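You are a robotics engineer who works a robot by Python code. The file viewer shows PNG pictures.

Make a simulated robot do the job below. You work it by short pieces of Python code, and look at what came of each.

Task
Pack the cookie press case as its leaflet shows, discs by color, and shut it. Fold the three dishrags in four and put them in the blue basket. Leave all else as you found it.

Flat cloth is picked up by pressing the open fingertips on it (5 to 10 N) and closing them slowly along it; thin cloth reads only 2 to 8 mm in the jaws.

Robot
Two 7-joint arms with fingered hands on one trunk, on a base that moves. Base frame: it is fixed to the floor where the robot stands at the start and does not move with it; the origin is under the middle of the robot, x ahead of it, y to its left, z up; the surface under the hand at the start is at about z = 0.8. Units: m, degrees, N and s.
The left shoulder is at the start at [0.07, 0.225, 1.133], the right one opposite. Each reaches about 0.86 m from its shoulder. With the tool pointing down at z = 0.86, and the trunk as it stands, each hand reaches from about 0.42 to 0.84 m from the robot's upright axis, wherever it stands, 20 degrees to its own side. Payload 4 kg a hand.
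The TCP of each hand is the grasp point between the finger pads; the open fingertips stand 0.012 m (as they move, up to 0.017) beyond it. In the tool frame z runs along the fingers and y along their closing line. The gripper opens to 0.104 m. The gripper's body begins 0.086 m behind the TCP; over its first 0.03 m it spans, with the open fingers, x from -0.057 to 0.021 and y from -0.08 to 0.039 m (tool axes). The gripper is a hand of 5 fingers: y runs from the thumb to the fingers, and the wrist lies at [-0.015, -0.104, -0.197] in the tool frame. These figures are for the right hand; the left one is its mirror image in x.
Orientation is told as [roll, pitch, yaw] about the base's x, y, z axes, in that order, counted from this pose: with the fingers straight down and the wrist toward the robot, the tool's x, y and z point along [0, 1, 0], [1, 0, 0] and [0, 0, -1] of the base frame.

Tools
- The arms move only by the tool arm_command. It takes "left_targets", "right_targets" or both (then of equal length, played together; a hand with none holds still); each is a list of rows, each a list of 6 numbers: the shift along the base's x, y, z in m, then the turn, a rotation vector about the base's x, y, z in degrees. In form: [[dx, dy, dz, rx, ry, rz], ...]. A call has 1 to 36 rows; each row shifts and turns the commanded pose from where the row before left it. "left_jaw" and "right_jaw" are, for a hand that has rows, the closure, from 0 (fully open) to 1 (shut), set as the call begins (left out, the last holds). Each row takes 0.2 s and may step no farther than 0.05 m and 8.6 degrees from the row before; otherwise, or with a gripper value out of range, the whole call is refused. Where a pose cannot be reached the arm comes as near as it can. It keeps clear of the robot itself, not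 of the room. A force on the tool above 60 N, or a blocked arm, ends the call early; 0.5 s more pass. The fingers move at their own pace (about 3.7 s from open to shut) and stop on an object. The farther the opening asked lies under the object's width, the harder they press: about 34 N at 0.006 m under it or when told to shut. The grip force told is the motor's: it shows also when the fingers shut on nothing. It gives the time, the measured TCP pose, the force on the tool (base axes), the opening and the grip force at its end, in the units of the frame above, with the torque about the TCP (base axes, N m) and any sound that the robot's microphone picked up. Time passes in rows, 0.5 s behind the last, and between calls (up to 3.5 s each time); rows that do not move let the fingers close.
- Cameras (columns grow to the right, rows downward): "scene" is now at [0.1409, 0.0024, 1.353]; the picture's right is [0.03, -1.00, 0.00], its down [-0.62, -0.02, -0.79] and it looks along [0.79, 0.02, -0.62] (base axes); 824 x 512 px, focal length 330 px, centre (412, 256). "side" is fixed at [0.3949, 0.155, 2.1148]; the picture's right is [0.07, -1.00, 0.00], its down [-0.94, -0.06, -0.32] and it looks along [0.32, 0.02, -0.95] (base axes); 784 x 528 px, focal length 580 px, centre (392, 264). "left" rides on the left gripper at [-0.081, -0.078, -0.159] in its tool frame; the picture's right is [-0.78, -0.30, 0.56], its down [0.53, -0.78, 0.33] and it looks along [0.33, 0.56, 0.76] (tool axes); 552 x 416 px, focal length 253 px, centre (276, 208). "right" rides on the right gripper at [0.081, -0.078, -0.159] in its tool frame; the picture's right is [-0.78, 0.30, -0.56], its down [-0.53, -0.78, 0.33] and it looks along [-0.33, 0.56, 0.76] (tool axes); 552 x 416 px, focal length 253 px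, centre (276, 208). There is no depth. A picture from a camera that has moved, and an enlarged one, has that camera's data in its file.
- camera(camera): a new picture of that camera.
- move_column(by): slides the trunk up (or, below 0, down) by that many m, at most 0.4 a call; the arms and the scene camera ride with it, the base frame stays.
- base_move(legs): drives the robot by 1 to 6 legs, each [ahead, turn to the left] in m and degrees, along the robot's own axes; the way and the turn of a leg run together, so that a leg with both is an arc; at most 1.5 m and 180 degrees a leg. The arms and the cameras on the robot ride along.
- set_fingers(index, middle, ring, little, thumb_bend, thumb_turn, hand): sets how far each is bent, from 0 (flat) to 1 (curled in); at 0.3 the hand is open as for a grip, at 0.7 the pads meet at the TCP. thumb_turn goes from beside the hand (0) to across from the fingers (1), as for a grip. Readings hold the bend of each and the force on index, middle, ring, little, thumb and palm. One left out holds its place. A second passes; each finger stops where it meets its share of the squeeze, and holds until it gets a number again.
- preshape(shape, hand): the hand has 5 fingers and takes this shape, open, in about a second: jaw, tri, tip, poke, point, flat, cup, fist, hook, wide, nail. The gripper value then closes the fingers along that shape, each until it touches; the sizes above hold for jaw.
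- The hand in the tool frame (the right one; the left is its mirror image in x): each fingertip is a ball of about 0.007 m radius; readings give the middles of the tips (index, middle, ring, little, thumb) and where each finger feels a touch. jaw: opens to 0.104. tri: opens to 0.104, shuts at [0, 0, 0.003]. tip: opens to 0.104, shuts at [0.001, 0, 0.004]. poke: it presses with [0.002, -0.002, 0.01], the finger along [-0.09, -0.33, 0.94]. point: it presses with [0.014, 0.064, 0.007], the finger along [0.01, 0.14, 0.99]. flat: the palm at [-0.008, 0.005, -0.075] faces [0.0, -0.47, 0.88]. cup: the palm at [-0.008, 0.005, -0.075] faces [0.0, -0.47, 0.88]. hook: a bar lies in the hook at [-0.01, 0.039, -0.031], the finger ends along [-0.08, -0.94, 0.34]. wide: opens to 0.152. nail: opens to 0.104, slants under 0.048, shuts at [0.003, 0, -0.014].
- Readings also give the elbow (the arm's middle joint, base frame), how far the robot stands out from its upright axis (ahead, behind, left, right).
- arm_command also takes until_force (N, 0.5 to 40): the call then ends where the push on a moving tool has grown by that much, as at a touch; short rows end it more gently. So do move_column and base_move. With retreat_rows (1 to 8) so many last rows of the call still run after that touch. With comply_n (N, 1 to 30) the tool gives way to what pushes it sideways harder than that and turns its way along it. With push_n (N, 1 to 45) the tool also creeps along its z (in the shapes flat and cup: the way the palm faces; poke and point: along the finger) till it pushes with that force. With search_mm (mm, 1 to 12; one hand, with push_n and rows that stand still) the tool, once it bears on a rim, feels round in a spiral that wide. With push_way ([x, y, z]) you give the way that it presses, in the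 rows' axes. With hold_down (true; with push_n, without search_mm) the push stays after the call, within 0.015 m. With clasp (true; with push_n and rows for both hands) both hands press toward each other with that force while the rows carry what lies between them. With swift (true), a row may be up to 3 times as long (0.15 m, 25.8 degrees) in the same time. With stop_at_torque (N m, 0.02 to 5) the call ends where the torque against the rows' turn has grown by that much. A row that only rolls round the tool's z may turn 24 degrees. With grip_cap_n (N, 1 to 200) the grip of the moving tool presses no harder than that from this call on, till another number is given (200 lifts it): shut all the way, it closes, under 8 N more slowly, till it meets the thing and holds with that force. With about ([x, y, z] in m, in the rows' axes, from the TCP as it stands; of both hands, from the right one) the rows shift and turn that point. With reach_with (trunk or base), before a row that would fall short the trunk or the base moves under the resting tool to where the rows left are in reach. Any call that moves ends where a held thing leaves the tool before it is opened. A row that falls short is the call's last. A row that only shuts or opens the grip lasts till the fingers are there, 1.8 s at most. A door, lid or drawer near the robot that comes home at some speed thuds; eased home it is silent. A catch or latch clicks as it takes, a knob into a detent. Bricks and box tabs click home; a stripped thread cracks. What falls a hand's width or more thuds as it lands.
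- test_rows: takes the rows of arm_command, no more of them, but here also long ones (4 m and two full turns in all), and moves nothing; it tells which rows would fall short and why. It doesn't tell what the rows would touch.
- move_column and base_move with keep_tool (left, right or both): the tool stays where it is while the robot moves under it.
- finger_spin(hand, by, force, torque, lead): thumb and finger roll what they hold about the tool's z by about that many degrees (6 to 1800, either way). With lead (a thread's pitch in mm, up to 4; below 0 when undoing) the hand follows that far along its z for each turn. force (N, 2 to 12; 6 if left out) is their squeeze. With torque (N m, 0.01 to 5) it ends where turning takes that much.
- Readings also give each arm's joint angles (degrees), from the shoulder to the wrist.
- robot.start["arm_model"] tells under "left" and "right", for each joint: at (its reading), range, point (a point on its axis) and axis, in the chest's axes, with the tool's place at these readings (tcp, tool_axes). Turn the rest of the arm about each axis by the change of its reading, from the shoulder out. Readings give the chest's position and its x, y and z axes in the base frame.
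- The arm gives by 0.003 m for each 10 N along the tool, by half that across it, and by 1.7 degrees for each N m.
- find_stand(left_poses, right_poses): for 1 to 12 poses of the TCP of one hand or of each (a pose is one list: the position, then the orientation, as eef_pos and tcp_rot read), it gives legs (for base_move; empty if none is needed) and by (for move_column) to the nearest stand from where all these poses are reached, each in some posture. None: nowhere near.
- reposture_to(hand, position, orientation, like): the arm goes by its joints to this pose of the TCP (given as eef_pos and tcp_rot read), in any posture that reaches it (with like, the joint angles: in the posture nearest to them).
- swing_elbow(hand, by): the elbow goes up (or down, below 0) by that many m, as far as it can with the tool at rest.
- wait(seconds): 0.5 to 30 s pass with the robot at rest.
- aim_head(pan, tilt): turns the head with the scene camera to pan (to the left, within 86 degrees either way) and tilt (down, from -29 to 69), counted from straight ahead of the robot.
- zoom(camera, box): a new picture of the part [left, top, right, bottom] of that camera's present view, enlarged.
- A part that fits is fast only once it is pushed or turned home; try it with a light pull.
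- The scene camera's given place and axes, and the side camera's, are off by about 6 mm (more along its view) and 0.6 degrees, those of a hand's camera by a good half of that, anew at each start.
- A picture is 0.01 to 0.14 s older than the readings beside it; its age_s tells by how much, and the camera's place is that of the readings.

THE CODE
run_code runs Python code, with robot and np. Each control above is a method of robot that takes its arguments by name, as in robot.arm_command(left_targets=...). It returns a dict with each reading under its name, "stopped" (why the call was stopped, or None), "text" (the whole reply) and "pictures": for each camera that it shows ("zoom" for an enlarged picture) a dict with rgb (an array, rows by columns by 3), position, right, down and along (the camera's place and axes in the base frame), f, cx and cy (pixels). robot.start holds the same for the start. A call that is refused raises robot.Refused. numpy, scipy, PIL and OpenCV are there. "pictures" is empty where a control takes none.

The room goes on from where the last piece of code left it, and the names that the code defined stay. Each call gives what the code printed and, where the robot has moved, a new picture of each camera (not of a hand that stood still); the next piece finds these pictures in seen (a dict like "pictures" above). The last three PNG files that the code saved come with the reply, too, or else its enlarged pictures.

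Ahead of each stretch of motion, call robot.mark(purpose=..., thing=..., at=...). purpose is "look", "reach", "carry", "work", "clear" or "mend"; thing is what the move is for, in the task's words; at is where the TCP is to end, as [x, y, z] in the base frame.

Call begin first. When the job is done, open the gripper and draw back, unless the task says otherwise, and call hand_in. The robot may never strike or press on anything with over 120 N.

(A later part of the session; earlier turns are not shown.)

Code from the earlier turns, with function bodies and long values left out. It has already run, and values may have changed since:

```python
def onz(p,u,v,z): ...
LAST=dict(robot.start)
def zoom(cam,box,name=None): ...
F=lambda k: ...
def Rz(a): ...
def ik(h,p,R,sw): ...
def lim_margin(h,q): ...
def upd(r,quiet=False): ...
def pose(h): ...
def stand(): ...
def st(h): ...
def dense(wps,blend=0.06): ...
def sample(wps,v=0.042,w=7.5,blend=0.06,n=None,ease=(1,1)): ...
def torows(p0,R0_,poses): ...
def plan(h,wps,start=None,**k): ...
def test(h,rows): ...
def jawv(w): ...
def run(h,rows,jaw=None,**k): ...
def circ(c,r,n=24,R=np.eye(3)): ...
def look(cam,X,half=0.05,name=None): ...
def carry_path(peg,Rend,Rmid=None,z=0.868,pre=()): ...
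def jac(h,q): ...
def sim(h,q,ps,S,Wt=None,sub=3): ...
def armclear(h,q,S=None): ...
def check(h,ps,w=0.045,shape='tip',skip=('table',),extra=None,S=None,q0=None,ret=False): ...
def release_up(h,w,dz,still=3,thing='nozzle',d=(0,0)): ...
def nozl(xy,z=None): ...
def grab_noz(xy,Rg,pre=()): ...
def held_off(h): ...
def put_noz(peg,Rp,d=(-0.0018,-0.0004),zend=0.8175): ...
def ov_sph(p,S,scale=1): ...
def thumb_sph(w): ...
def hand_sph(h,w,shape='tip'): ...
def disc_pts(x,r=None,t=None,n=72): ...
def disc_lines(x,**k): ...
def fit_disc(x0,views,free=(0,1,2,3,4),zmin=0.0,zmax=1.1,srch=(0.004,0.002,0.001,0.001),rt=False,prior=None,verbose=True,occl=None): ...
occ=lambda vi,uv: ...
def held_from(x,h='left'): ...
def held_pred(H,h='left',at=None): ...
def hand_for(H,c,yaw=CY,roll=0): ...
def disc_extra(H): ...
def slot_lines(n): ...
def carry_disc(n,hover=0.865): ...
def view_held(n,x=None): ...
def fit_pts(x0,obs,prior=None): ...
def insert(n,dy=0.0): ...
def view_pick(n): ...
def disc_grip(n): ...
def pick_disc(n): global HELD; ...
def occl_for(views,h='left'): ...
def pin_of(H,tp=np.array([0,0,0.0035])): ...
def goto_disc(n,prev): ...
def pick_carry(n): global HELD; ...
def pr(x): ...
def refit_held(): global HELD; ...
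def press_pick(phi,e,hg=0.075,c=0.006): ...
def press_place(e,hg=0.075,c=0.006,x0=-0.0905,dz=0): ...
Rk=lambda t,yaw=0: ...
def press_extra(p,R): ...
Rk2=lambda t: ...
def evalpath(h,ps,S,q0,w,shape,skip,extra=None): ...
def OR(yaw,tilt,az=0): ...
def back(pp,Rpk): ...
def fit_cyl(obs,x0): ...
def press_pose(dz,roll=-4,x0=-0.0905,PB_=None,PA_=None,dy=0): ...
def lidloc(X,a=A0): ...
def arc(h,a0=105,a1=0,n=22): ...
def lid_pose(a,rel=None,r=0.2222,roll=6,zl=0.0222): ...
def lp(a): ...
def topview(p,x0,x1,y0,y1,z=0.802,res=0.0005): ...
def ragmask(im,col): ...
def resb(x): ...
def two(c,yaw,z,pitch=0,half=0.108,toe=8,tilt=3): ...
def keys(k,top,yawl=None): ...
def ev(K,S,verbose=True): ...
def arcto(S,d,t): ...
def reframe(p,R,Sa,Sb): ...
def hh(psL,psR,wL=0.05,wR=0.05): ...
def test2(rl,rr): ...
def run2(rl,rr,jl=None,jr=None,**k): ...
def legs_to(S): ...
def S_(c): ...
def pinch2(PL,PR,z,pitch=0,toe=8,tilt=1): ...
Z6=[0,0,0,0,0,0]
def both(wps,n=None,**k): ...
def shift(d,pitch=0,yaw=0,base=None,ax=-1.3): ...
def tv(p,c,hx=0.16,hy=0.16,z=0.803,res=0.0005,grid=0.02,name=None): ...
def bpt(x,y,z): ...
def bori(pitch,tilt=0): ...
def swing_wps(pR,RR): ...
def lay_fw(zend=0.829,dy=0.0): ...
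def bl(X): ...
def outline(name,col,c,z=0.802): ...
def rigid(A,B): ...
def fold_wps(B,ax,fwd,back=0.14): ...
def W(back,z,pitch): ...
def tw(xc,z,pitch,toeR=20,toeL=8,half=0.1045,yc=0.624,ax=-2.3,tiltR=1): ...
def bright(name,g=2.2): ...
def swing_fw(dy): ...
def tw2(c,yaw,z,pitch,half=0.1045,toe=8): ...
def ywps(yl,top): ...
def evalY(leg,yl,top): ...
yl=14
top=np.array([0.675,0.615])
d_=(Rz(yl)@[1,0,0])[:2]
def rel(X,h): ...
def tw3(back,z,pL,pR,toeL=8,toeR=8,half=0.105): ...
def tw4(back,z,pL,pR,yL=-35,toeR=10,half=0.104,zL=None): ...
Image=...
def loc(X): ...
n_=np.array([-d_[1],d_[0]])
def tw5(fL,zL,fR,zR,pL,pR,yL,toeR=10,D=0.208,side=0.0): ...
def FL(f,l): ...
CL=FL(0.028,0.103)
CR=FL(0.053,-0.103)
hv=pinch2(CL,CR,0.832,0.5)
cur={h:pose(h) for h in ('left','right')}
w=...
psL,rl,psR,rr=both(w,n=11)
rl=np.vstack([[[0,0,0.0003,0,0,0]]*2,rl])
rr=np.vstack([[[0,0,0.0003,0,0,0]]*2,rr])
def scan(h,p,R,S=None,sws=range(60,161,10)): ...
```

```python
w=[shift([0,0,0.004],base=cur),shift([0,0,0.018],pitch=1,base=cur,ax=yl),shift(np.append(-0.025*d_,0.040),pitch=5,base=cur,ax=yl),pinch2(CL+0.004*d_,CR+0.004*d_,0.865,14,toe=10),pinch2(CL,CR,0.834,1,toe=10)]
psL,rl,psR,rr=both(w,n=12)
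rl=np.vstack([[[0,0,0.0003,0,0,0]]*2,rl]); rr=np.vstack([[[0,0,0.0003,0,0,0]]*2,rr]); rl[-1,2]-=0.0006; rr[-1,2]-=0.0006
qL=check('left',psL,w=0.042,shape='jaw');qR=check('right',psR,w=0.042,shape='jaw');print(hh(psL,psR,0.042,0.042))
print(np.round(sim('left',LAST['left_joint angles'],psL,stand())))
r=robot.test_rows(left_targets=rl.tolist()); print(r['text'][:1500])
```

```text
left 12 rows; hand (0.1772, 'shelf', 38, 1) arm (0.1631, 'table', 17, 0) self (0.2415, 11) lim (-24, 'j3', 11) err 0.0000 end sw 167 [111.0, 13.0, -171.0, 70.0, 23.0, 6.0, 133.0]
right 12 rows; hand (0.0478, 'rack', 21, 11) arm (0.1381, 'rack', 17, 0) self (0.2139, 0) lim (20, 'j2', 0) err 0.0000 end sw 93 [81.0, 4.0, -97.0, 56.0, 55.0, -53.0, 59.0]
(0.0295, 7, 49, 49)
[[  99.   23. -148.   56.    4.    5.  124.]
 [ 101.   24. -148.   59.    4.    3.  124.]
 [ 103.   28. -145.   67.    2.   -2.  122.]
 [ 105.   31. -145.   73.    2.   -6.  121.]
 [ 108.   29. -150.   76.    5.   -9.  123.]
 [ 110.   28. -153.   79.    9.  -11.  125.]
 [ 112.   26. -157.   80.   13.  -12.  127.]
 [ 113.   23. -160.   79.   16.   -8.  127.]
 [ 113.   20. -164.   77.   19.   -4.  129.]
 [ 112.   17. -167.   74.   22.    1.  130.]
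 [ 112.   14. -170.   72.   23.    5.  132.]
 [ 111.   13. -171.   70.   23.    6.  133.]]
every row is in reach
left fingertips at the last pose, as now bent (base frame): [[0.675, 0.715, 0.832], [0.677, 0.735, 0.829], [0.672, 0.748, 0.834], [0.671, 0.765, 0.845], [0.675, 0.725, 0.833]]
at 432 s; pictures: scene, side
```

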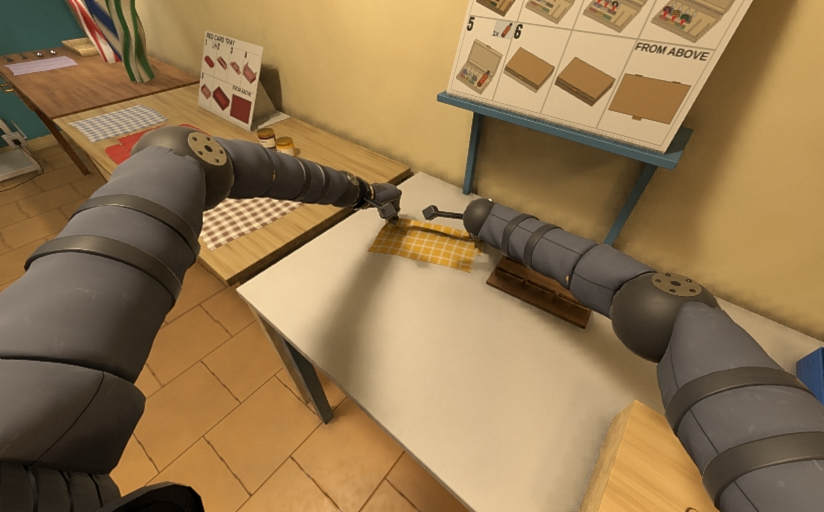

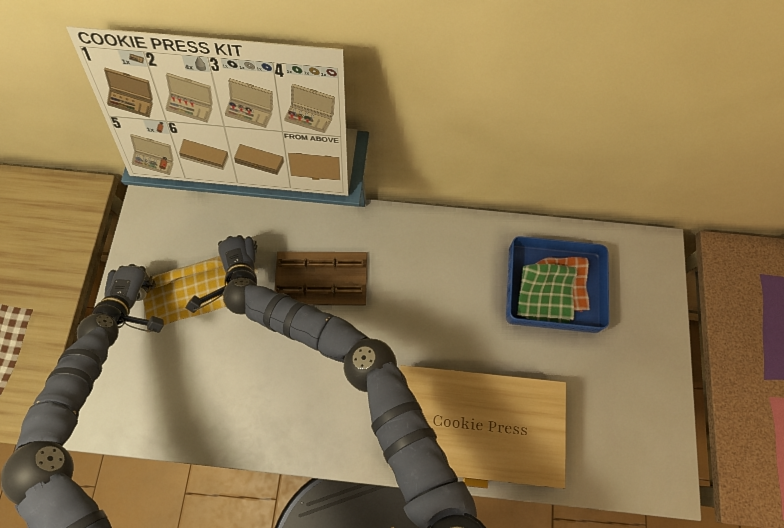

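```python
robot.mark(purpose='mend',thing='yellow dishrag',at=[float(x) for x in w[-1]['right'][0]])
r=run2(rl,rr,jawv(0.042),jawv(0.042))
a=look('side',[0.73,0.63,0.81],0.15,'s1')
b=zoom('left',[180,150,460,400],'l1')
c=zoom('right',[90,150,370,400],'r1')
```

```text
left p [0.6773, 0.7217, 0.8339] rot [-1.1, -1.1, 10.9] F [1.0, 0.5, -1.5] w 0.0406 g 0.1 ff [0.1, 0.0, 0.0, 0.0, 0.0, 0.0] 
   q [103.4, 29.9, -141.4, 70.5, 96.8, -18.4, 34.5] sw 134 t 436.4 stand [0.121, 0.2289, 22.3, 1.1482]
right p [0.751, 0.5284, 0.8333] rot [0.9, -0.8, 30.8] F [-0.7, 1.0, 0.4] w 0.0429 g 0.0 ff [0.0, 0.1, 0.0, 0.0, 0.0, 0.1] 
   q [77.1, 4.1, -90.0, 56.3, 49.6, -56.6, 55.8] sw 85 t 436.4 stand [0.121, 0.2289, 22.3, 1.1482]
at 436 s; pictures: scene, right, left, side, 867_zoom.png, 868_zoom.png, 869_zoom.png
```

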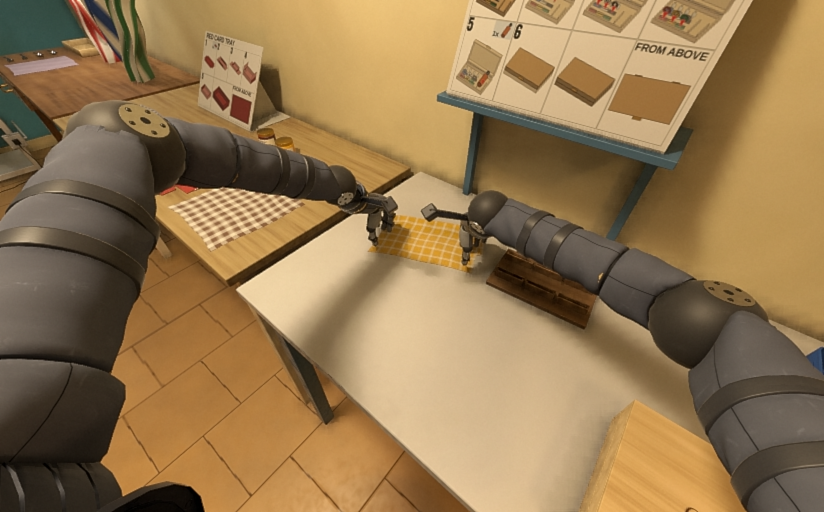

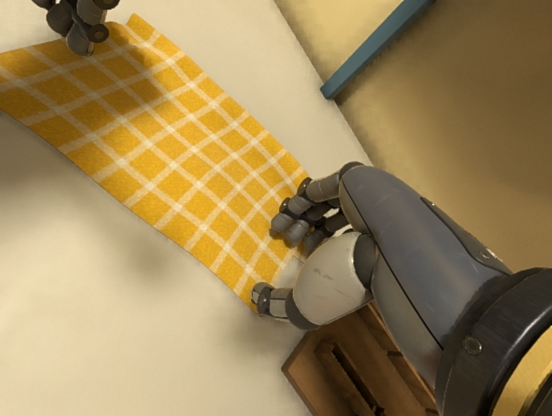

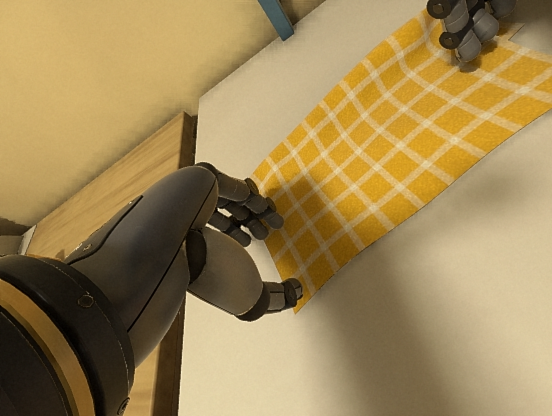

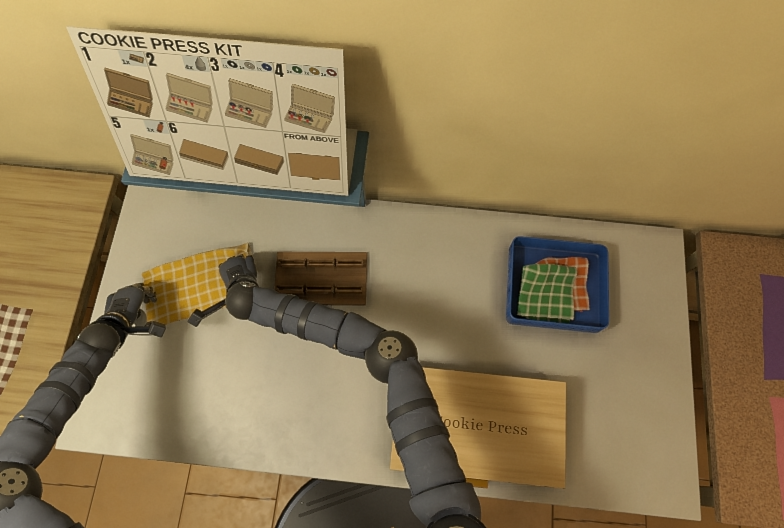

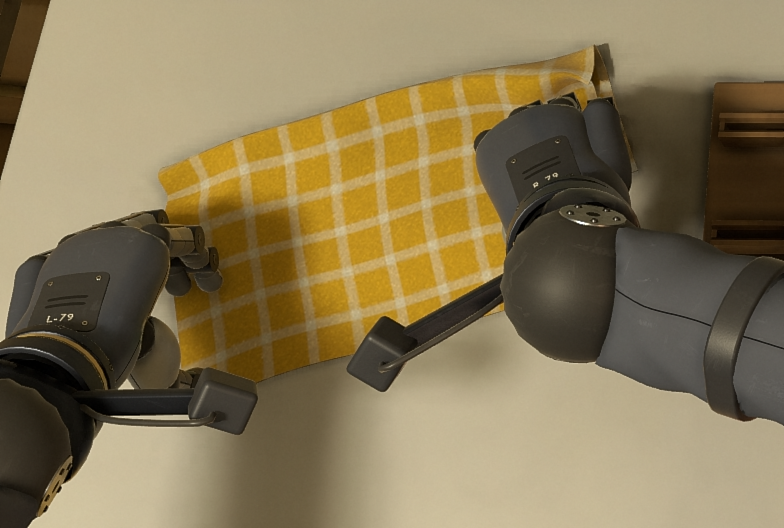

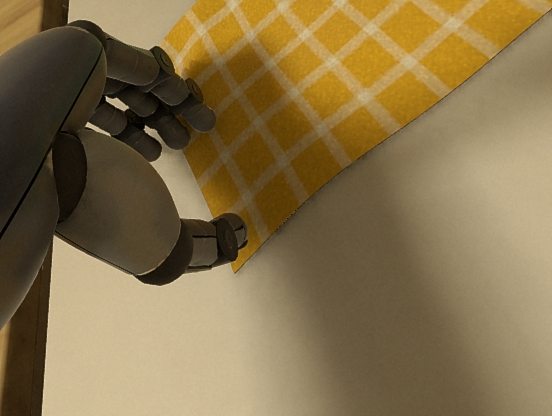

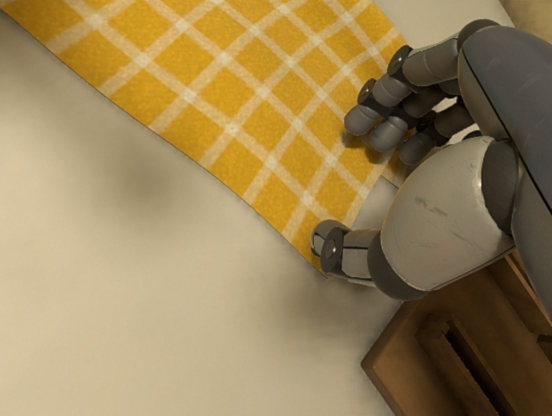

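```python
im=tv(F('s1'),[0.74,0.63],0.13,0.16,z=0.806,res=0.0004,name='y4.png')
a=zoom('left',[225,140,345,330],'l2'); bright('l2',2.0).resize((1104,832),Image.LANCZOS).save('l2.png')
a=zoom('right',[0,0,200,150],'r2'); bright('r2',1.6).resize((1104,832),Image.LANCZOS).save('r2.png')
for px in [(160,168),(200,150),(300,116),(400,89),(500,66),(596,45),(608,45),(636,170)]: print(px,loc(onz(F('s1'),*px,0.812)))
print('NL',loc(onz(F('l1'),234,274,0.803)),'NR',loc(onz(F('r1'),327,277,0.803)))
for h in ('left','right'): print([loc(t) for t in LAST[h+'_fingertips']] if h+'_fingertips' in LAST else [k for k in LAST if h in k])
```

```text
top-left 0.87 0.79 res 0.0004
(160, 168) [0.1372 0.1281 0.812 ]
(200, 150) [0.1442 0.105  0.812 ]
(300, 116) [0.155 0.047 0.812]
(400, 89) [ 0.1616 -0.0112  0.812 ]
(500, 66) [ 0.1658 -0.0697  0.812 ]
(596, 45) [ 0.1691 -0.1261  0.812 ]
(608, 45) [ 0.1679 -0.133   0.812 ]
(636, 170) [ 0.0882 -0.1414  0.812 ]
NL [-0.0086  0.123   0.803 ] NR [ 0.0227 -0.13    0.803 ]
[array([-0.8025, -0.405 ,  0.0043]), array([-0.7856, -0.4084,  0.0041]), array([-0.7696, -0.4123, -0.0001]), array([-0.7561, -0.4145, -0.012 ]), array([-0.811 , -0.4606,  0.0025])]
[array([-0.7912, -0.4073,  0.0041]), array([-0.8076, -0.4041,  0.0037]), array([-0.8226, -0.3983,  0.0005]), array([-0.8377, -0.393 , -0.0117]), array([-0.8111, -0.463 ,  0.0034])]
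at 436 s; pictures: y4.png, l2.png, r2.png
```

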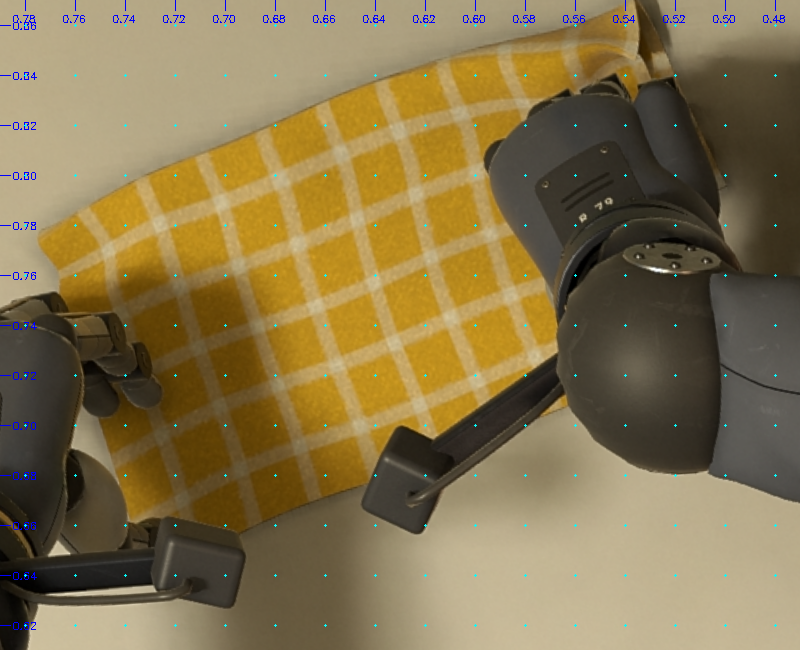

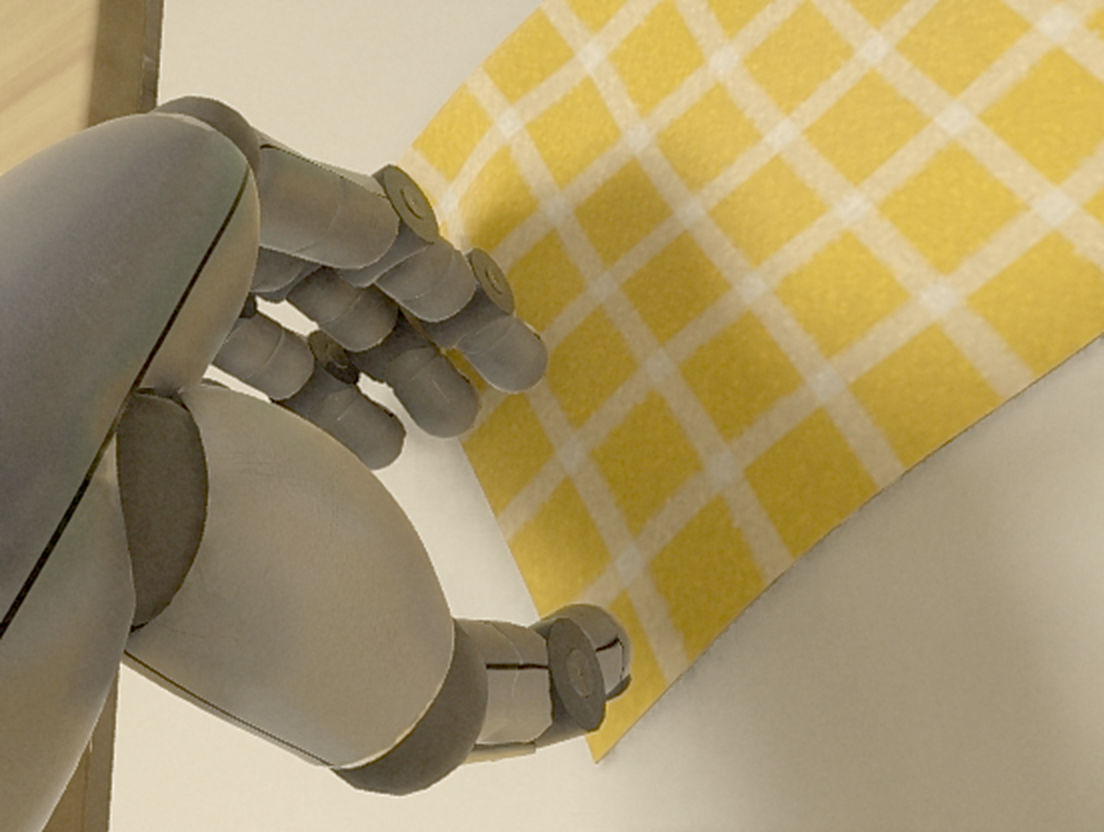

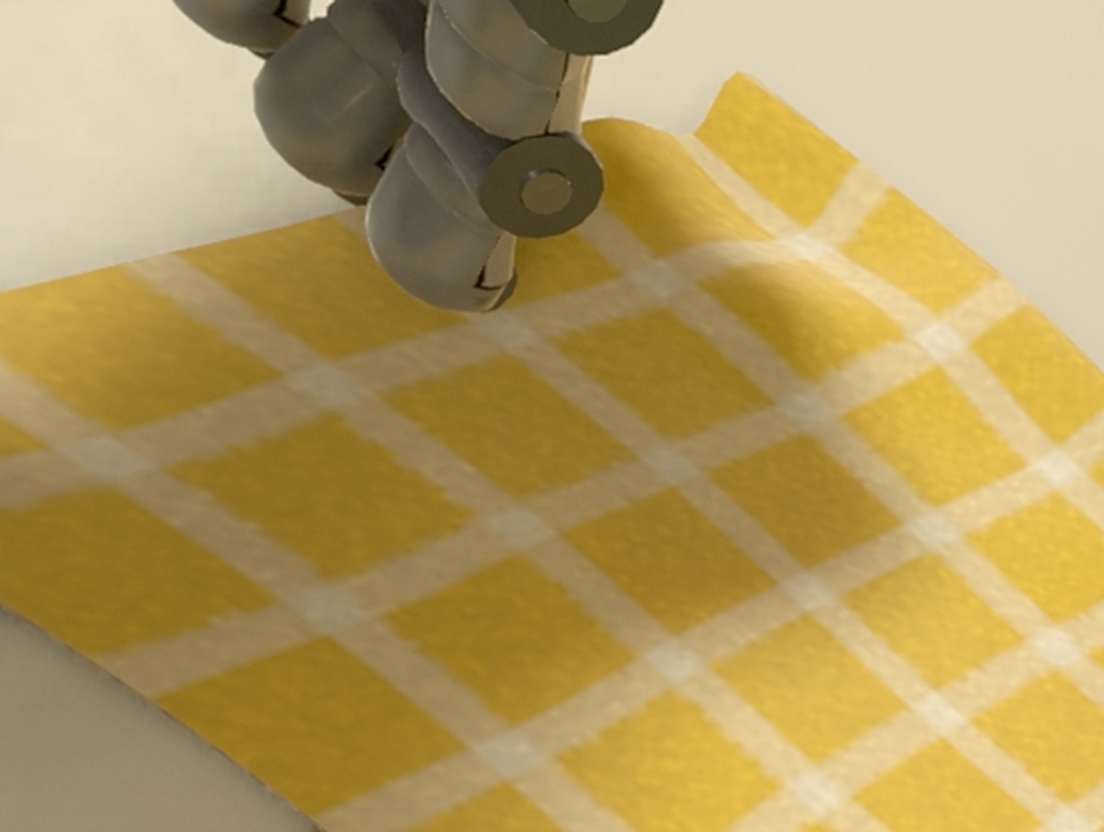

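```python
CL=FL(0.030,0.103); CR=FL(0.055,-0.104)
t=pinch2(CL,CR,0.821,0.3,toe=10)
psL,rl,psR,rr=both([t],n=2)
robot.mark(purpose='reach',thing='yellow dishrag near corners',at=[float(CR[0]),float(CR[1]),0.8125])
r=run2(rl,rr)
rows=[[0,0,-0.004,0,0,0]]+[Z6]*5
r=run2(rows,rows,push_n=9)
for h in ('left','right'): print(np.round(LAST[h+'_fingertips'],4).tolist())
```

```text
left p [0.6785, 0.7227, 0.8215] rot [-0.9, -0.4, 10.8] F [-0.3, 0.6, 0.4] w 0.0406 g 0.0 ff [0.0, 0.0, 0.0, 0.1, 0.0, 0.1] 
   q [99.6, 31.0, -136.0, 68.5, 93.7, -21.4, 33.4] sw 130 t 437.3 stand [0.1209, 0.2291, 22.3, 1.1471]
right p [0.7537, 0.5267, 0.8208] rot [0.8, -0.4, 30.9] F [-2.3, 0.5, -0.3] w 0.0429 g 0.0 ff [0.0, 0.1, 0.0, 0.0, 0.0, 0.1] 
   q [76.2, 3.5, -90.2, 54.3, 49.8, -55.4, 54.7] sw 85 t 437.3 stand [0.1209, 0.2291, 22.3, 1.1471]
left p [0.6794, 0.7213, 0.813] rot [-0.6, -0.8, 11.0] F [-1.6, 1.3, 8.5] w 0.0416 g 0.0 ff [0.0, 0.0, 0.1, 0.1, 0.0, 0.0] 
   q [98.2, 30.2, -136.1, 67.2, 92.4, -20.4, 34.7] sw 130 t 439.0 stand [0.1186, 0.2274, 22.3, 1.1473]
right p [0.7532, 0.5274, 0.8133] rot [0.7, -0.8, 30.9] F [0.9, -0.9, 8.6] w 0.0397 g 0.0 ff [0.0, 0.1, 0.1, 0.1, 0.0, 0.0] 
   q [75.2, 2.8, -90.2, 52.7, 48.8, -54.2, 54.7] sw 84 t 439.0 stand [0.1186, 0.2274, 22.3, 1.1473]
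[[-0.0046, 0.028, 0.0049], [0.0115, 0.0287, 0.0041], [0.028, 0.0288, -0.0001], [0.0416, 0.0299, -0.012], [-0.0005, -0.0281, 0.0025]]
[[0.0051, 0.0282, 0.0049], [-0.0108, 0.0275, 0.0037], [-0.0268, 0.0295, 0.0005], [-0.0427, 0.031, -0.0117], [-0.0007, -0.0294, 0.0028]]
at 439 s; pictures: scene, right, left, side
```

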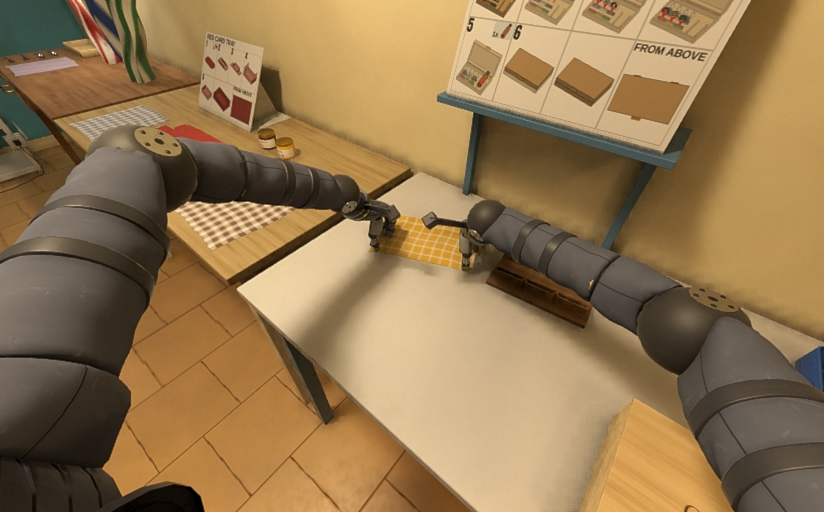

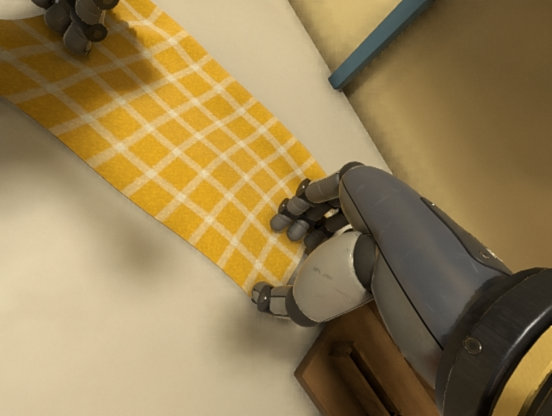

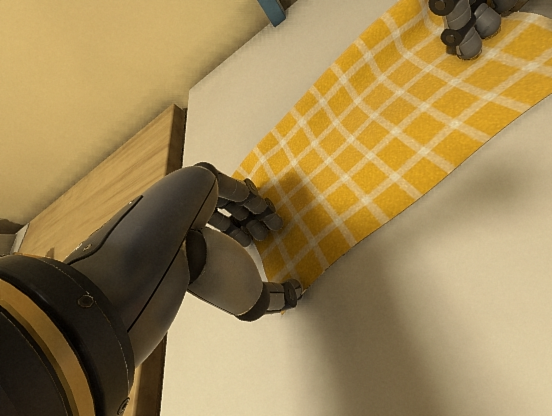

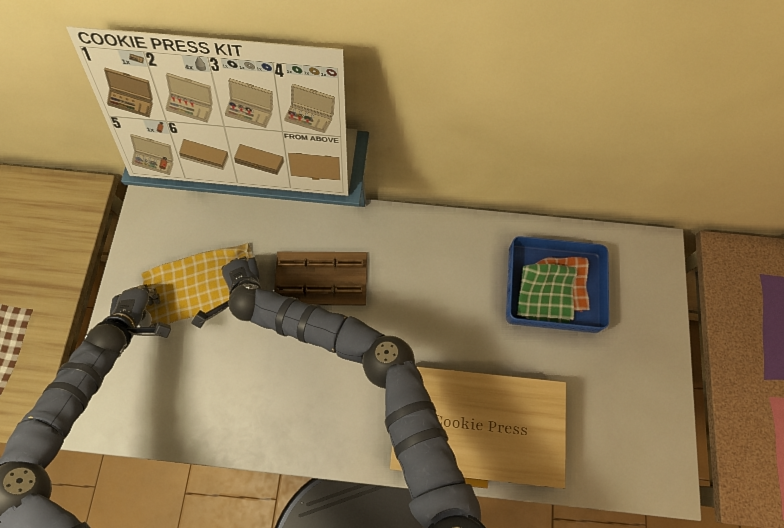

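```python
print(r['text'][:2500])
a=zoom('left',[250,250,350,330],'l2'); bright('l2',2.0).save('l2.png')
a=zoom('right',[205,255,305,335],'r2'); bright('r2',1.8).save('r2.png')
```

```text
time: 439.0
left_eef_pos: [0.6794, 0.7213, 0.813]
left_tcp_rot: [-0.6, -0.8, 11.0]
left_force: [-1.6, 1.3, 8.5]
left_mean force: [-0.62, 0.8, 5.27]
left_ft_torque: [-0.06, -0.27, -0.08]
left_width: 0.0416
left_gripper_force: 0.0
left_shape: jaw
left_bend: [0.54, 0.54, 0.54, 0.54, 0.54, 1.0]
left_finger forces: [0.0, 0.0, 0.1, 0.1, 0.0, 0.0]
left_fingertips: [[-0.0046, 0.028, 0.0049], [0.0115, 0.0287, 0.0041], [0.028, 0.0288, -0.0001], [0.0416, 0.0299, -0.012], [-0.0005, -0.0281, 0.0025]]
left_joint angles: [98.2, 30.2, -136.1, 67.2, 92.4, -20.4, 34.7]
left_elbow: [0.311, 0.717, 1.175]
right_eef_pos: [0.7532, 0.5274, 0.8133]
right_tcp_rot: [0.7, -0.8, 30.9]
right_force: [0.9, -0.9, 8.6]
right_mean force: [0.98, 0.22, 6.82]
right_ft_torque: [-0.1, -0.14, -0.11]
right_width: 0.0397
right_gripper_force: 0.0
right_shape: jaw
right_bend: [0.53, 0.54, 0.54, 0.54, 0.55, 1.0]
right_finger forces: [0.0, 0.1, 0.1, 0.1, 0.0, 0.0]
right_fingertips: [[0.0051, 0.0282, 0.0049], [-0.0108, 0.0275, 0.0037], [-0.0268, 0.0295, 0.0005], [-0.0427, 0.031, -0.0117], [-0.0007, -0.0294, 0.0028]]
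right_joint angles: [75.2, 2.8, -90.2, 52.7, 48.8, -54.2, 54.7]
right_elbow: [0.565, 0.172, 1.063]
left joints allow a turn about the tool's z of: [0.0, 0.0]
right joints allow a turn about the tool's z of: [40.0, -50.0]
trunk travel left (down, up): [-0.643, 0.297]
robot x, y, heading: [0.119, 0.2254, 22.3]
stands out: [0.77, 0.27, 0.46, 0.31]
chest position: [0.1186, 0.2274, 1.1473]
chest axes: [[0.9252, 0.3795, 0.0025], [-0.3795, 0.9252, 0.0004], [-0.0022, -0.0013, 1.0]]
head pan, tilt: [14.9, 44.0]
at 439 s; pictures: l2.png, r2.png
```

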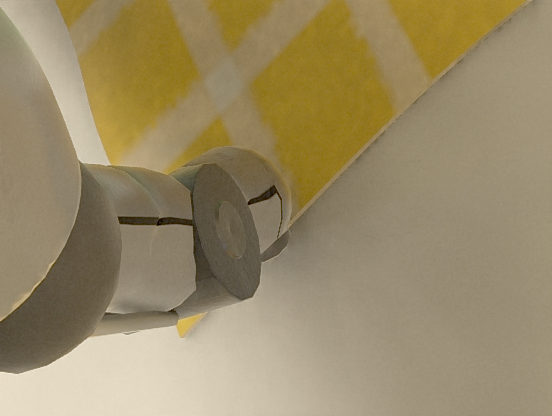

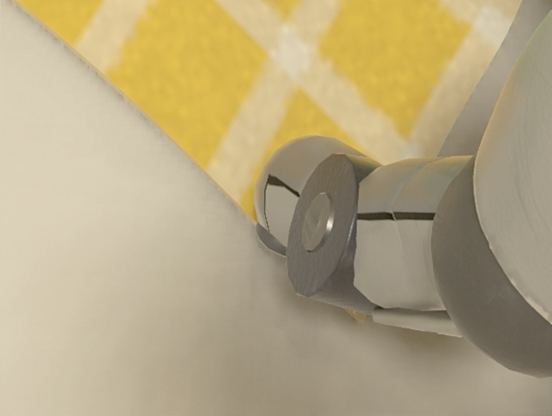

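```python
axp=Rz(21)@np.array([0,-1.0,0])
rows=[[0,0,0]+list(axp*1.0)]+[Z6]
robot.mark(purpose='reach',thing='yellow dishrag near corners',at=[float(CR[0]),float(CR[1]),0.8125])
r=run2(rows,rows,push_n=9)
for h in ('left','right'): print(LAST[h+'_ft_torque'],LAST[h+'_force'])
rows=[Z6]*10
r=run2(rows,rows,1,1,push_n=9,grip_cap_n=20)
for h in ('left','right'): print(np.round(LAST[h+'_fingertips'],4).tolist())
a=look('side',[0.73,0.63,0.81],0.15,'s1')
b=zoom('left',[220,180,400,340],'l1')
c=zoom('right',[150,180,330,340],'r1')
```

```text
left p [0.6788, 0.721, 0.813] rot [-0.5, -1.5, 11.0] F [-2.4, 2.1, 7.1] w 0.0422 g 0.1 ff [0.0, 0.0, 0.0, 0.1, 0.0, 0.1] 
   q [98.7, 30.2, -137.2, 68.1, 90.0, -19.3, 37.7] sw 131 t 439.8 stand [0.1185, 0.2273, 22.3, 1.1473]
right p [0.7528, 0.5275, 0.8133] rot [0.8, -1.6, 30.9] F [-0.2, -1.0, 11.3] w 0.0416 g 0.0 ff [0.1, 0.1, 0.0, 0.0, 0.0, 0.1] 
   q [75.1, 3.2, -90.5, 53.8, 47.7, -53.9, 55.8] sw 85 t 439.8 stand [0.1185, 0.2273, 22.3, 1.1473]
[-0.1, -0.19, -0.2] [-2.4, 2.1, 7.1]
[-0.21, -0.09, -0.09] [-0.2, -1.0, 11.3]
left p [0.6788, 0.7203, 0.8131] rot [-0.7, -1.6, 11.0] F [-0.5, -1.5, 8.8] w 0.0 g 19.7 ff [0.1, 0.0, 0.1, 0.1, 0.0, 0.0] 
   q [98.7, 30.3, -137.0, 68.4, 89.8, -19.2, 37.9] sw 131 t 444.4 stand [0.1187, 0.2277, 22.3, 1.1473]
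right p [0.7517, 0.5289, 0.8136] rot [1.0, -1.9, 31.0] F [-1.0, 1.3, 9.0] w 0.0 g 19.8 ff [0.0, 0.1, 0.1, 0.0, 0.1, 0.1] 
   q [75.0, 3.3, -90.3, 54.2, 47.3, -53.8, 56.2] sw 84 t 444.4 stand [0.1187, 0.2277, 22.3, 1.1473]
[[-0.0067, 0.003, 0.0036], [0.0103, 0.0013, 0.003], [0.0279, -0.0001, -0.0001], [0.0427, 0.0022, -0.0119], [-0.0007, -0.0099, 0.0044]]
[[0.0056, 0.0022, 0.0029], [-0.0122, 0.0042, 0.0039], [-0.0273, 0.0005, 0.0011], [-0.0416, 0.0022, -0.0123], [-0.0012, -0.0098, 0.0037]]
at 444 s; pictures: scene, right, left, side, 881_zoom.png, 882_zoom.png, 883_zoom.png
```

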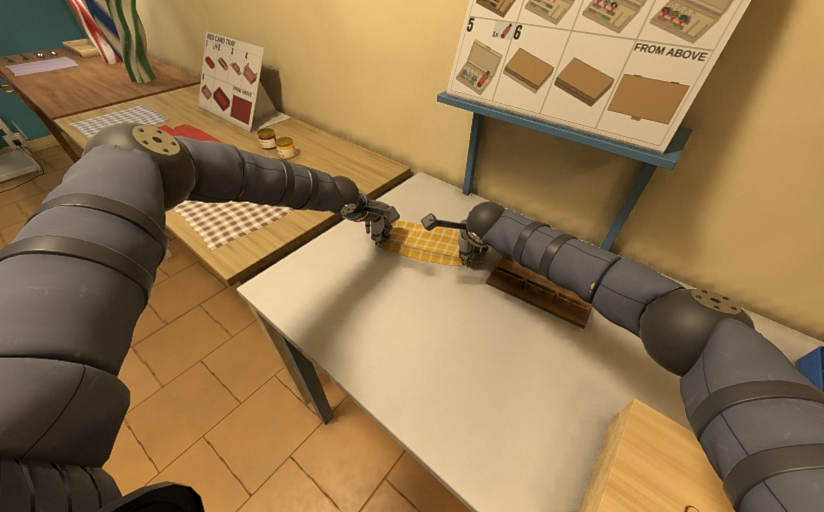

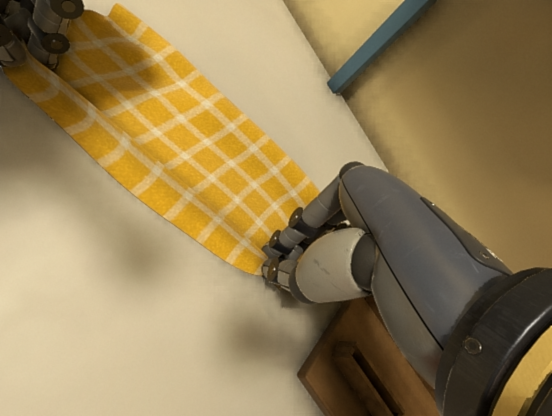

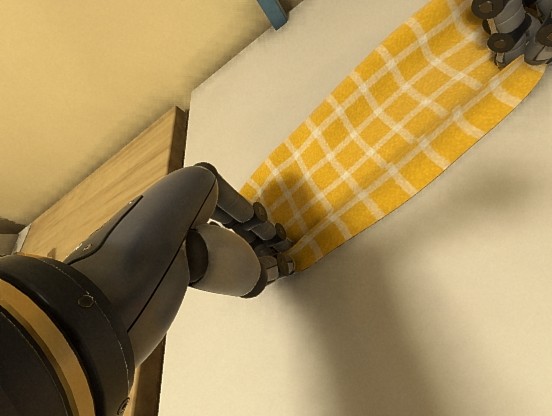

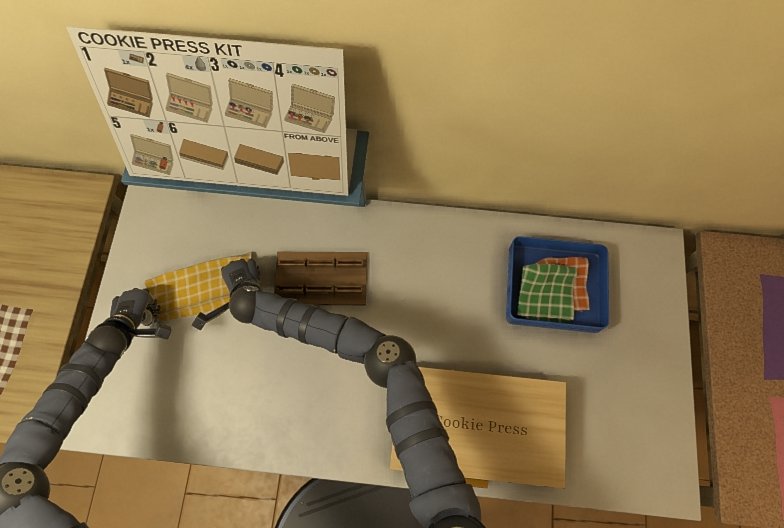

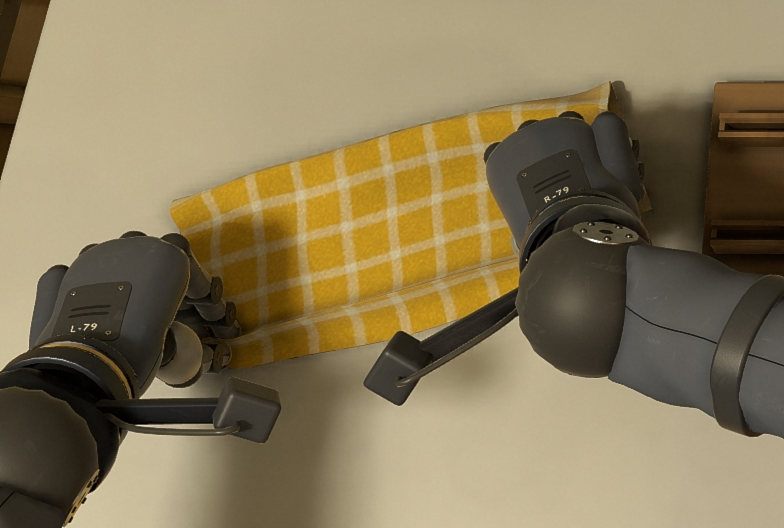

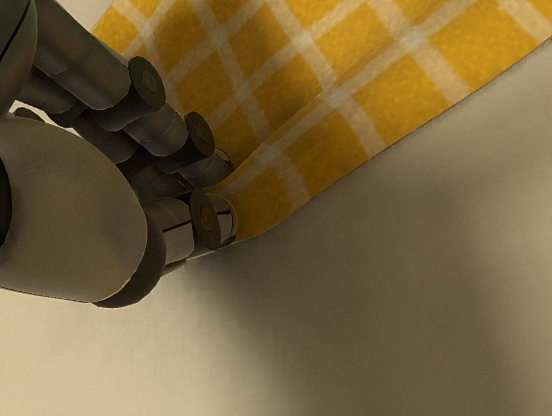

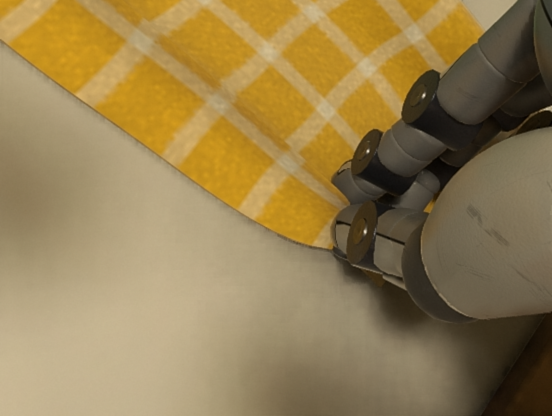

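```python
DD=np.linalg.norm(pose('left')[0]-pose('right')[0]); print(DD)
def tw6(f,z,pitch,yaw=14,l=0.0,toe=10,D=None):
    D=D or DD
    return two(FL(f,l),yaw,z,pitch,half=D/2,toe=toe,tilt=1)
for pH in (15,25,35):
    print('pitch',pH)
    wl=[tw6(0.040,0.845,2,20.5),tw6(0.020,0.90,pH*0.4,19),tw6(-0.05,1.02,pH*0.9,15),tw6(-0.10,1.06,pH)]
    psL,rl,psR,rr=both(wl,n=14)
    qL=check('left',psL,w=0.005,shape='jaw');qR=check('right',psR,w=0.005,shape='jaw');print(hh(psL,psR,0.005,0.005))
    print(np.round(sim('left',LAST['left_joint angles'],psL,stand())[::3]))
```

```text
0.20481362259381095
pitch 15
left 14 rows; hand (0.2, 'shelf', 38, 4) arm (0.1732, 'table', 17, 0) self (0.2806, 13) lim (5, 'j3', 13) err 0.0000 end sw 112 [143.0, 59.0, -142.0, 113.0, 78.0, -33.0, 42.0]
right 14 rows; hand (0.0373, 'rack', 21, 0) arm (0.1374, 'lid', 7, 0) self (0.2034, 13) lim (18, 'j6', 13) err 0.0000 end sw 89 [96.0, 10.0, -83.0, 103.0, 46.0, -97.0, 85.0]
(0.0265, 5, 49, 49)
[[ 100.   31. -137.   69.   90.  -20.   37.]
 [ 110.   35. -139.   79.   84.  -21.   43.]
 [ 120.   43. -140.   92.   76.  -23.   49.]
 [ 131.   51. -141.  103.   73.  -26.   48.]
 [ 142.   58. -142.  112.   77.  -32.   43.]]
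pitch 25
left 14 rows; hand (0.2039, 'shelf', 38, 3) arm (0.1732, 'table', 17, 0) self (0.2674, 13) lim (7, 'j3', 3) err 0.0000 end sw 105 [137.0, 67.0, -137.0, 119.0, 54.0, -32.0, 56.0]
right 14 rows; hand (0.0373, 'rack', 21, 0) arm (0.1374, 'lid', 7, 0) self (0.1847, 13) lim (15, 'j6', 13) err 0.0000 end sw 91 [95.0, 9.0, -86.0, 108.0, 34.0, -100.0, 88.0]
(0.0265, 5, 49, 49)
[[ 100.   31. -137.   69.   90.  -20.   37.]
 [ 110.   36. -140.   82.   73.  -19.   53.]
 [ 117.   47. -135.   96.   54.  -24.   64.]
 [ 124.   58. -133.  109.   47.  -28.   64.]
 [ 136.   66. -136.  118.   53.  -32.   57.]]
pitch 35
left 14 rows; hand (0.2071, 'shelf', 38, 3) arm (0.1735, 'table', 17, 0) self (0.2517, 13) lim (8, 'j3', 2) err 0.0000 end sw 98 [123.0, 74.0, -123.0, 124.0, 31.0, -33.0, 67.0]
right 14 rows; hand (0.0374, 'rack', 21, 0) arm (0.1376, 'lid', 7, 0) self (0.1747, 13) lim (12, 'j6', 13) err 0.0000 end sw 92 [93.0, 9.0, -90.0, 111.0, 22.0, -103.0, 89.0]
(0.0264, 5, 49, 49)
[[ 100.   31. -137.   69.   90.  -20.   37.]
 [ 108.   37. -138.   82.   65.  -19.   59.]
 [ 110.   52. -127.   99.   38.  -27.   72.]
 [ 112.   64. -122.  112.   25.  -30.   75.]
 [ 121.   73. -123.  123.   30.  -33.   68.]]
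at 444 s; pictures: none, as the robot has not moved
```

```python
wl=[tw6(0.040,0.845,3,20.5),tw6(0.026,0.905,10,19)]
psL,rl,psR,rr=both(wl,n=6)
robot.mark(purpose='work',thing='yellow dishrag',at=[float(x) for x in wl[-1]['right'][0]])
r=run2(rl,rr)
a=look('side',[0.72,0.63,0.84],0.15,'s1')
```

```text
left p [0.667, 0.7194, 0.8991] rot [1.0, -9.5, 8.7] F [0.4, -2.3, -2.5] w 0.0 g 20.2 ff [0.1, 0.1, 0.0, 0.1, 0.0, 0.0] 
   q [101.4, 44.2, -120.7, 84.3, 65.2, -29.3, 47.4] sw 113 t 446.1 stand [0.1211, 0.229, 22.3, 1.1481]
right p [0.735, 0.5232, 0.8977] rot [-1.1, -9.4, 29.2] F [-1.3, 3.0, -1.4] w 0.0 g 20.3 ff [0.0, 0.0, 0.0, 0.0, 0.0, 0.0] 
   q [81.3, 9.3, -90.0, 73.4, 39.2, -65.1, 68.5] sw 86 t 446.1 stand [0.1211, 0.229, 22.3, 1.1481]
at 446 s; pictures: scene, right, left, side, 887_zoom.png
```

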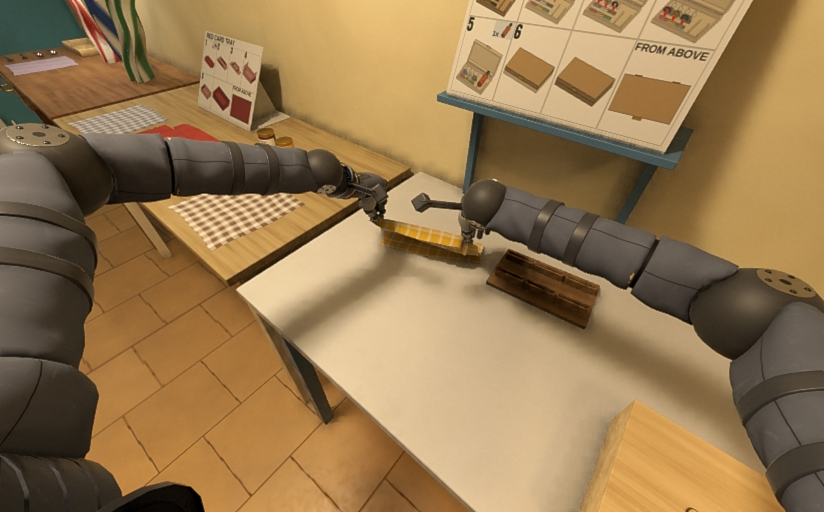

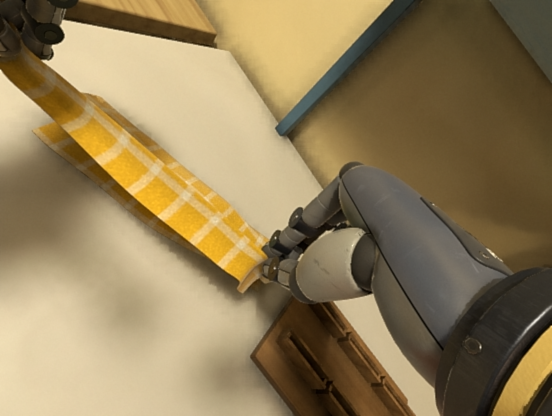

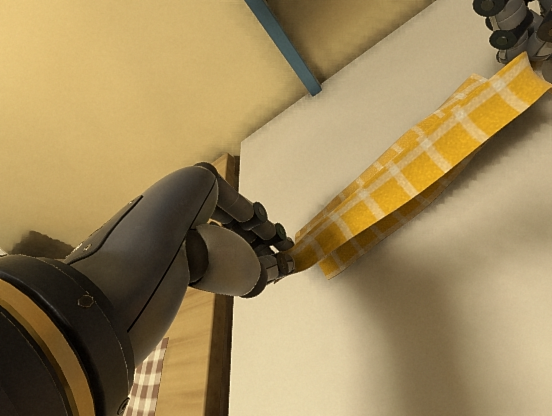

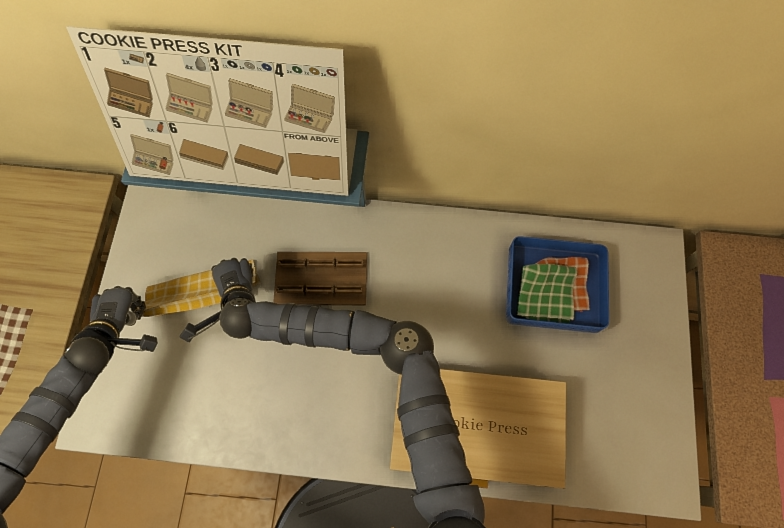

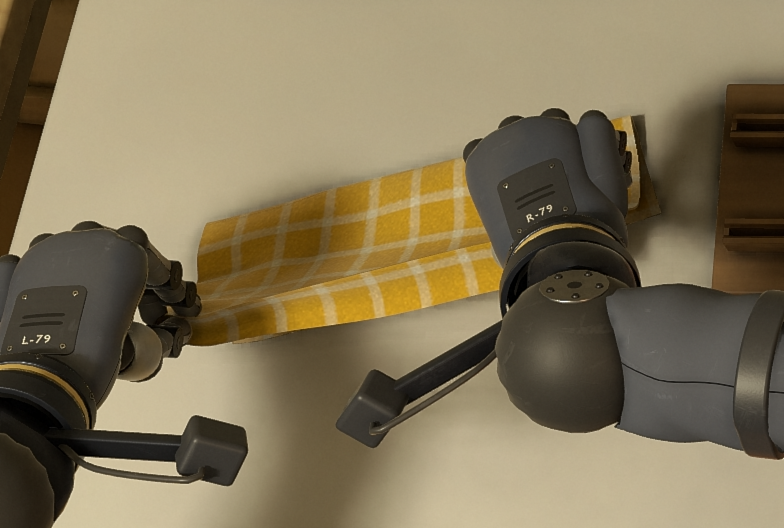

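```python
b=zoom('left',[240,200,380,310],'l1'); bright('l1',2.0).save('l1.png')
c=zoom('right',[0,10,140,150],'r2'); bright('r2',1.8).save('r2.png')
c=zoom('left',[440,20,552,130],'l2'); bright('l2',1.8).save('l2.png')
```

```text
at 446 s; pictures: l1.png, r2.png, l2.png
```

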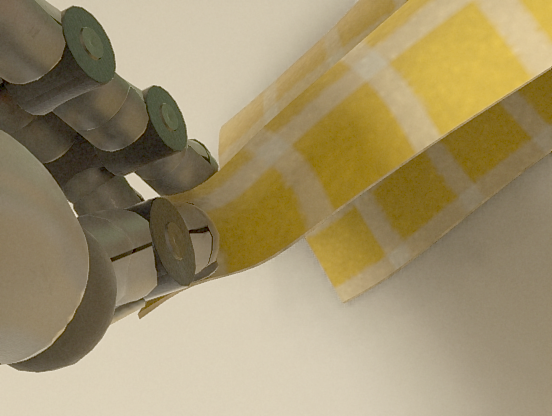

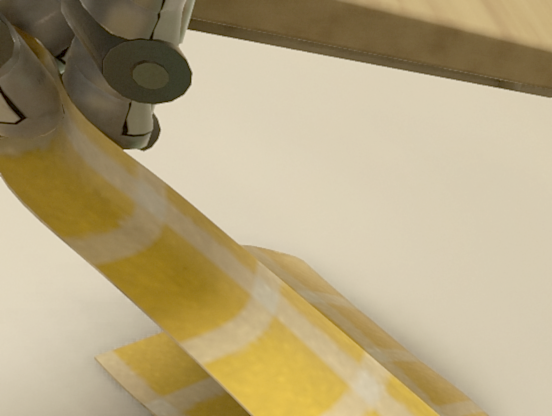

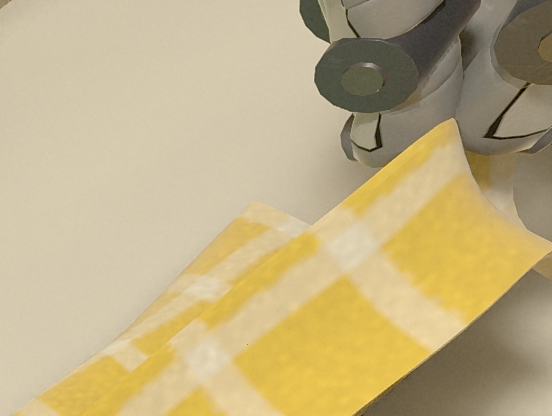

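```python
wl=[tw6(0.012,0.96,15,18),tw6(-0.035,1.03,21,16),tw6(-0.10,1.052,24,14)]
psL,rl,psR,rr=both(wl,n=11)
qL=check('left',psL,w=0.005,shape='jaw');qR=check('right',psR,w=0.005,shape='jaw');print(hh(psL,psR,0.005,0.005))
robot.mark(purpose='work',thing='yellow dishrag',at=[float(x) for x in wl[-1]['right'][0]])
r=run2(rl,rr)
a=look('side',[0.58,0.60,0.90],0.17,'s1')
```

```text
left 11 rows; hand (0.1964, 'shelf', 10, 3) arm (0.2408, 'table', 17, 0) self (0.2665, 10) lim (25, 'j4', 10) err 0.0000 end sw 97 [120.0, 71.0, -117.0, 119.0, 56.0, -39.0, 49.0]
right 11 rows; hand (0.0871, 'rack', 14, 0) arm (0.1722, 'lid', 9, 0) self (0.1858, 10) lim (15, 'j6', 10) err 0.0000 end sw 90 [94.0, 10.0, -86.0, 108.0, 34.0, -100.0, 88.0]
(0.0266, 6, 49, 49)
left p [0.5531, 0.6911, 1.0518] rot [3.3, -23.7, 3.1] F [1.4, 0.0, -0.4] w 0.0 g 19.8 ff [0.0, 0.0, 0.0, 0.0, 0.1, 0.0] 
   q [118.7, 71.6, -114.8, 119.4, 55.8, -39.1, 47.9] sw 96 t 448.9 stand [0.1208, 0.2291, 22.3, 1.1479]
right p [0.6027, 0.4907, 1.0516] rot [-3.2, -23.5, 24.8] F [-0.7, 0.5, -0.3] w 0.0 g 20.1 ff [0.1, 0.0, 0.0, 0.0, 0.1, 0.1] 
   q [94.2, 9.8, -86.2, 108.1, 34.7, -99.3, 88.5] sw 90 t 448.9 stand [0.1208, 0.2291, 22.3, 1.1479]
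at 450 s; pictures: scene, right, left, side, 894_zoom.png
```

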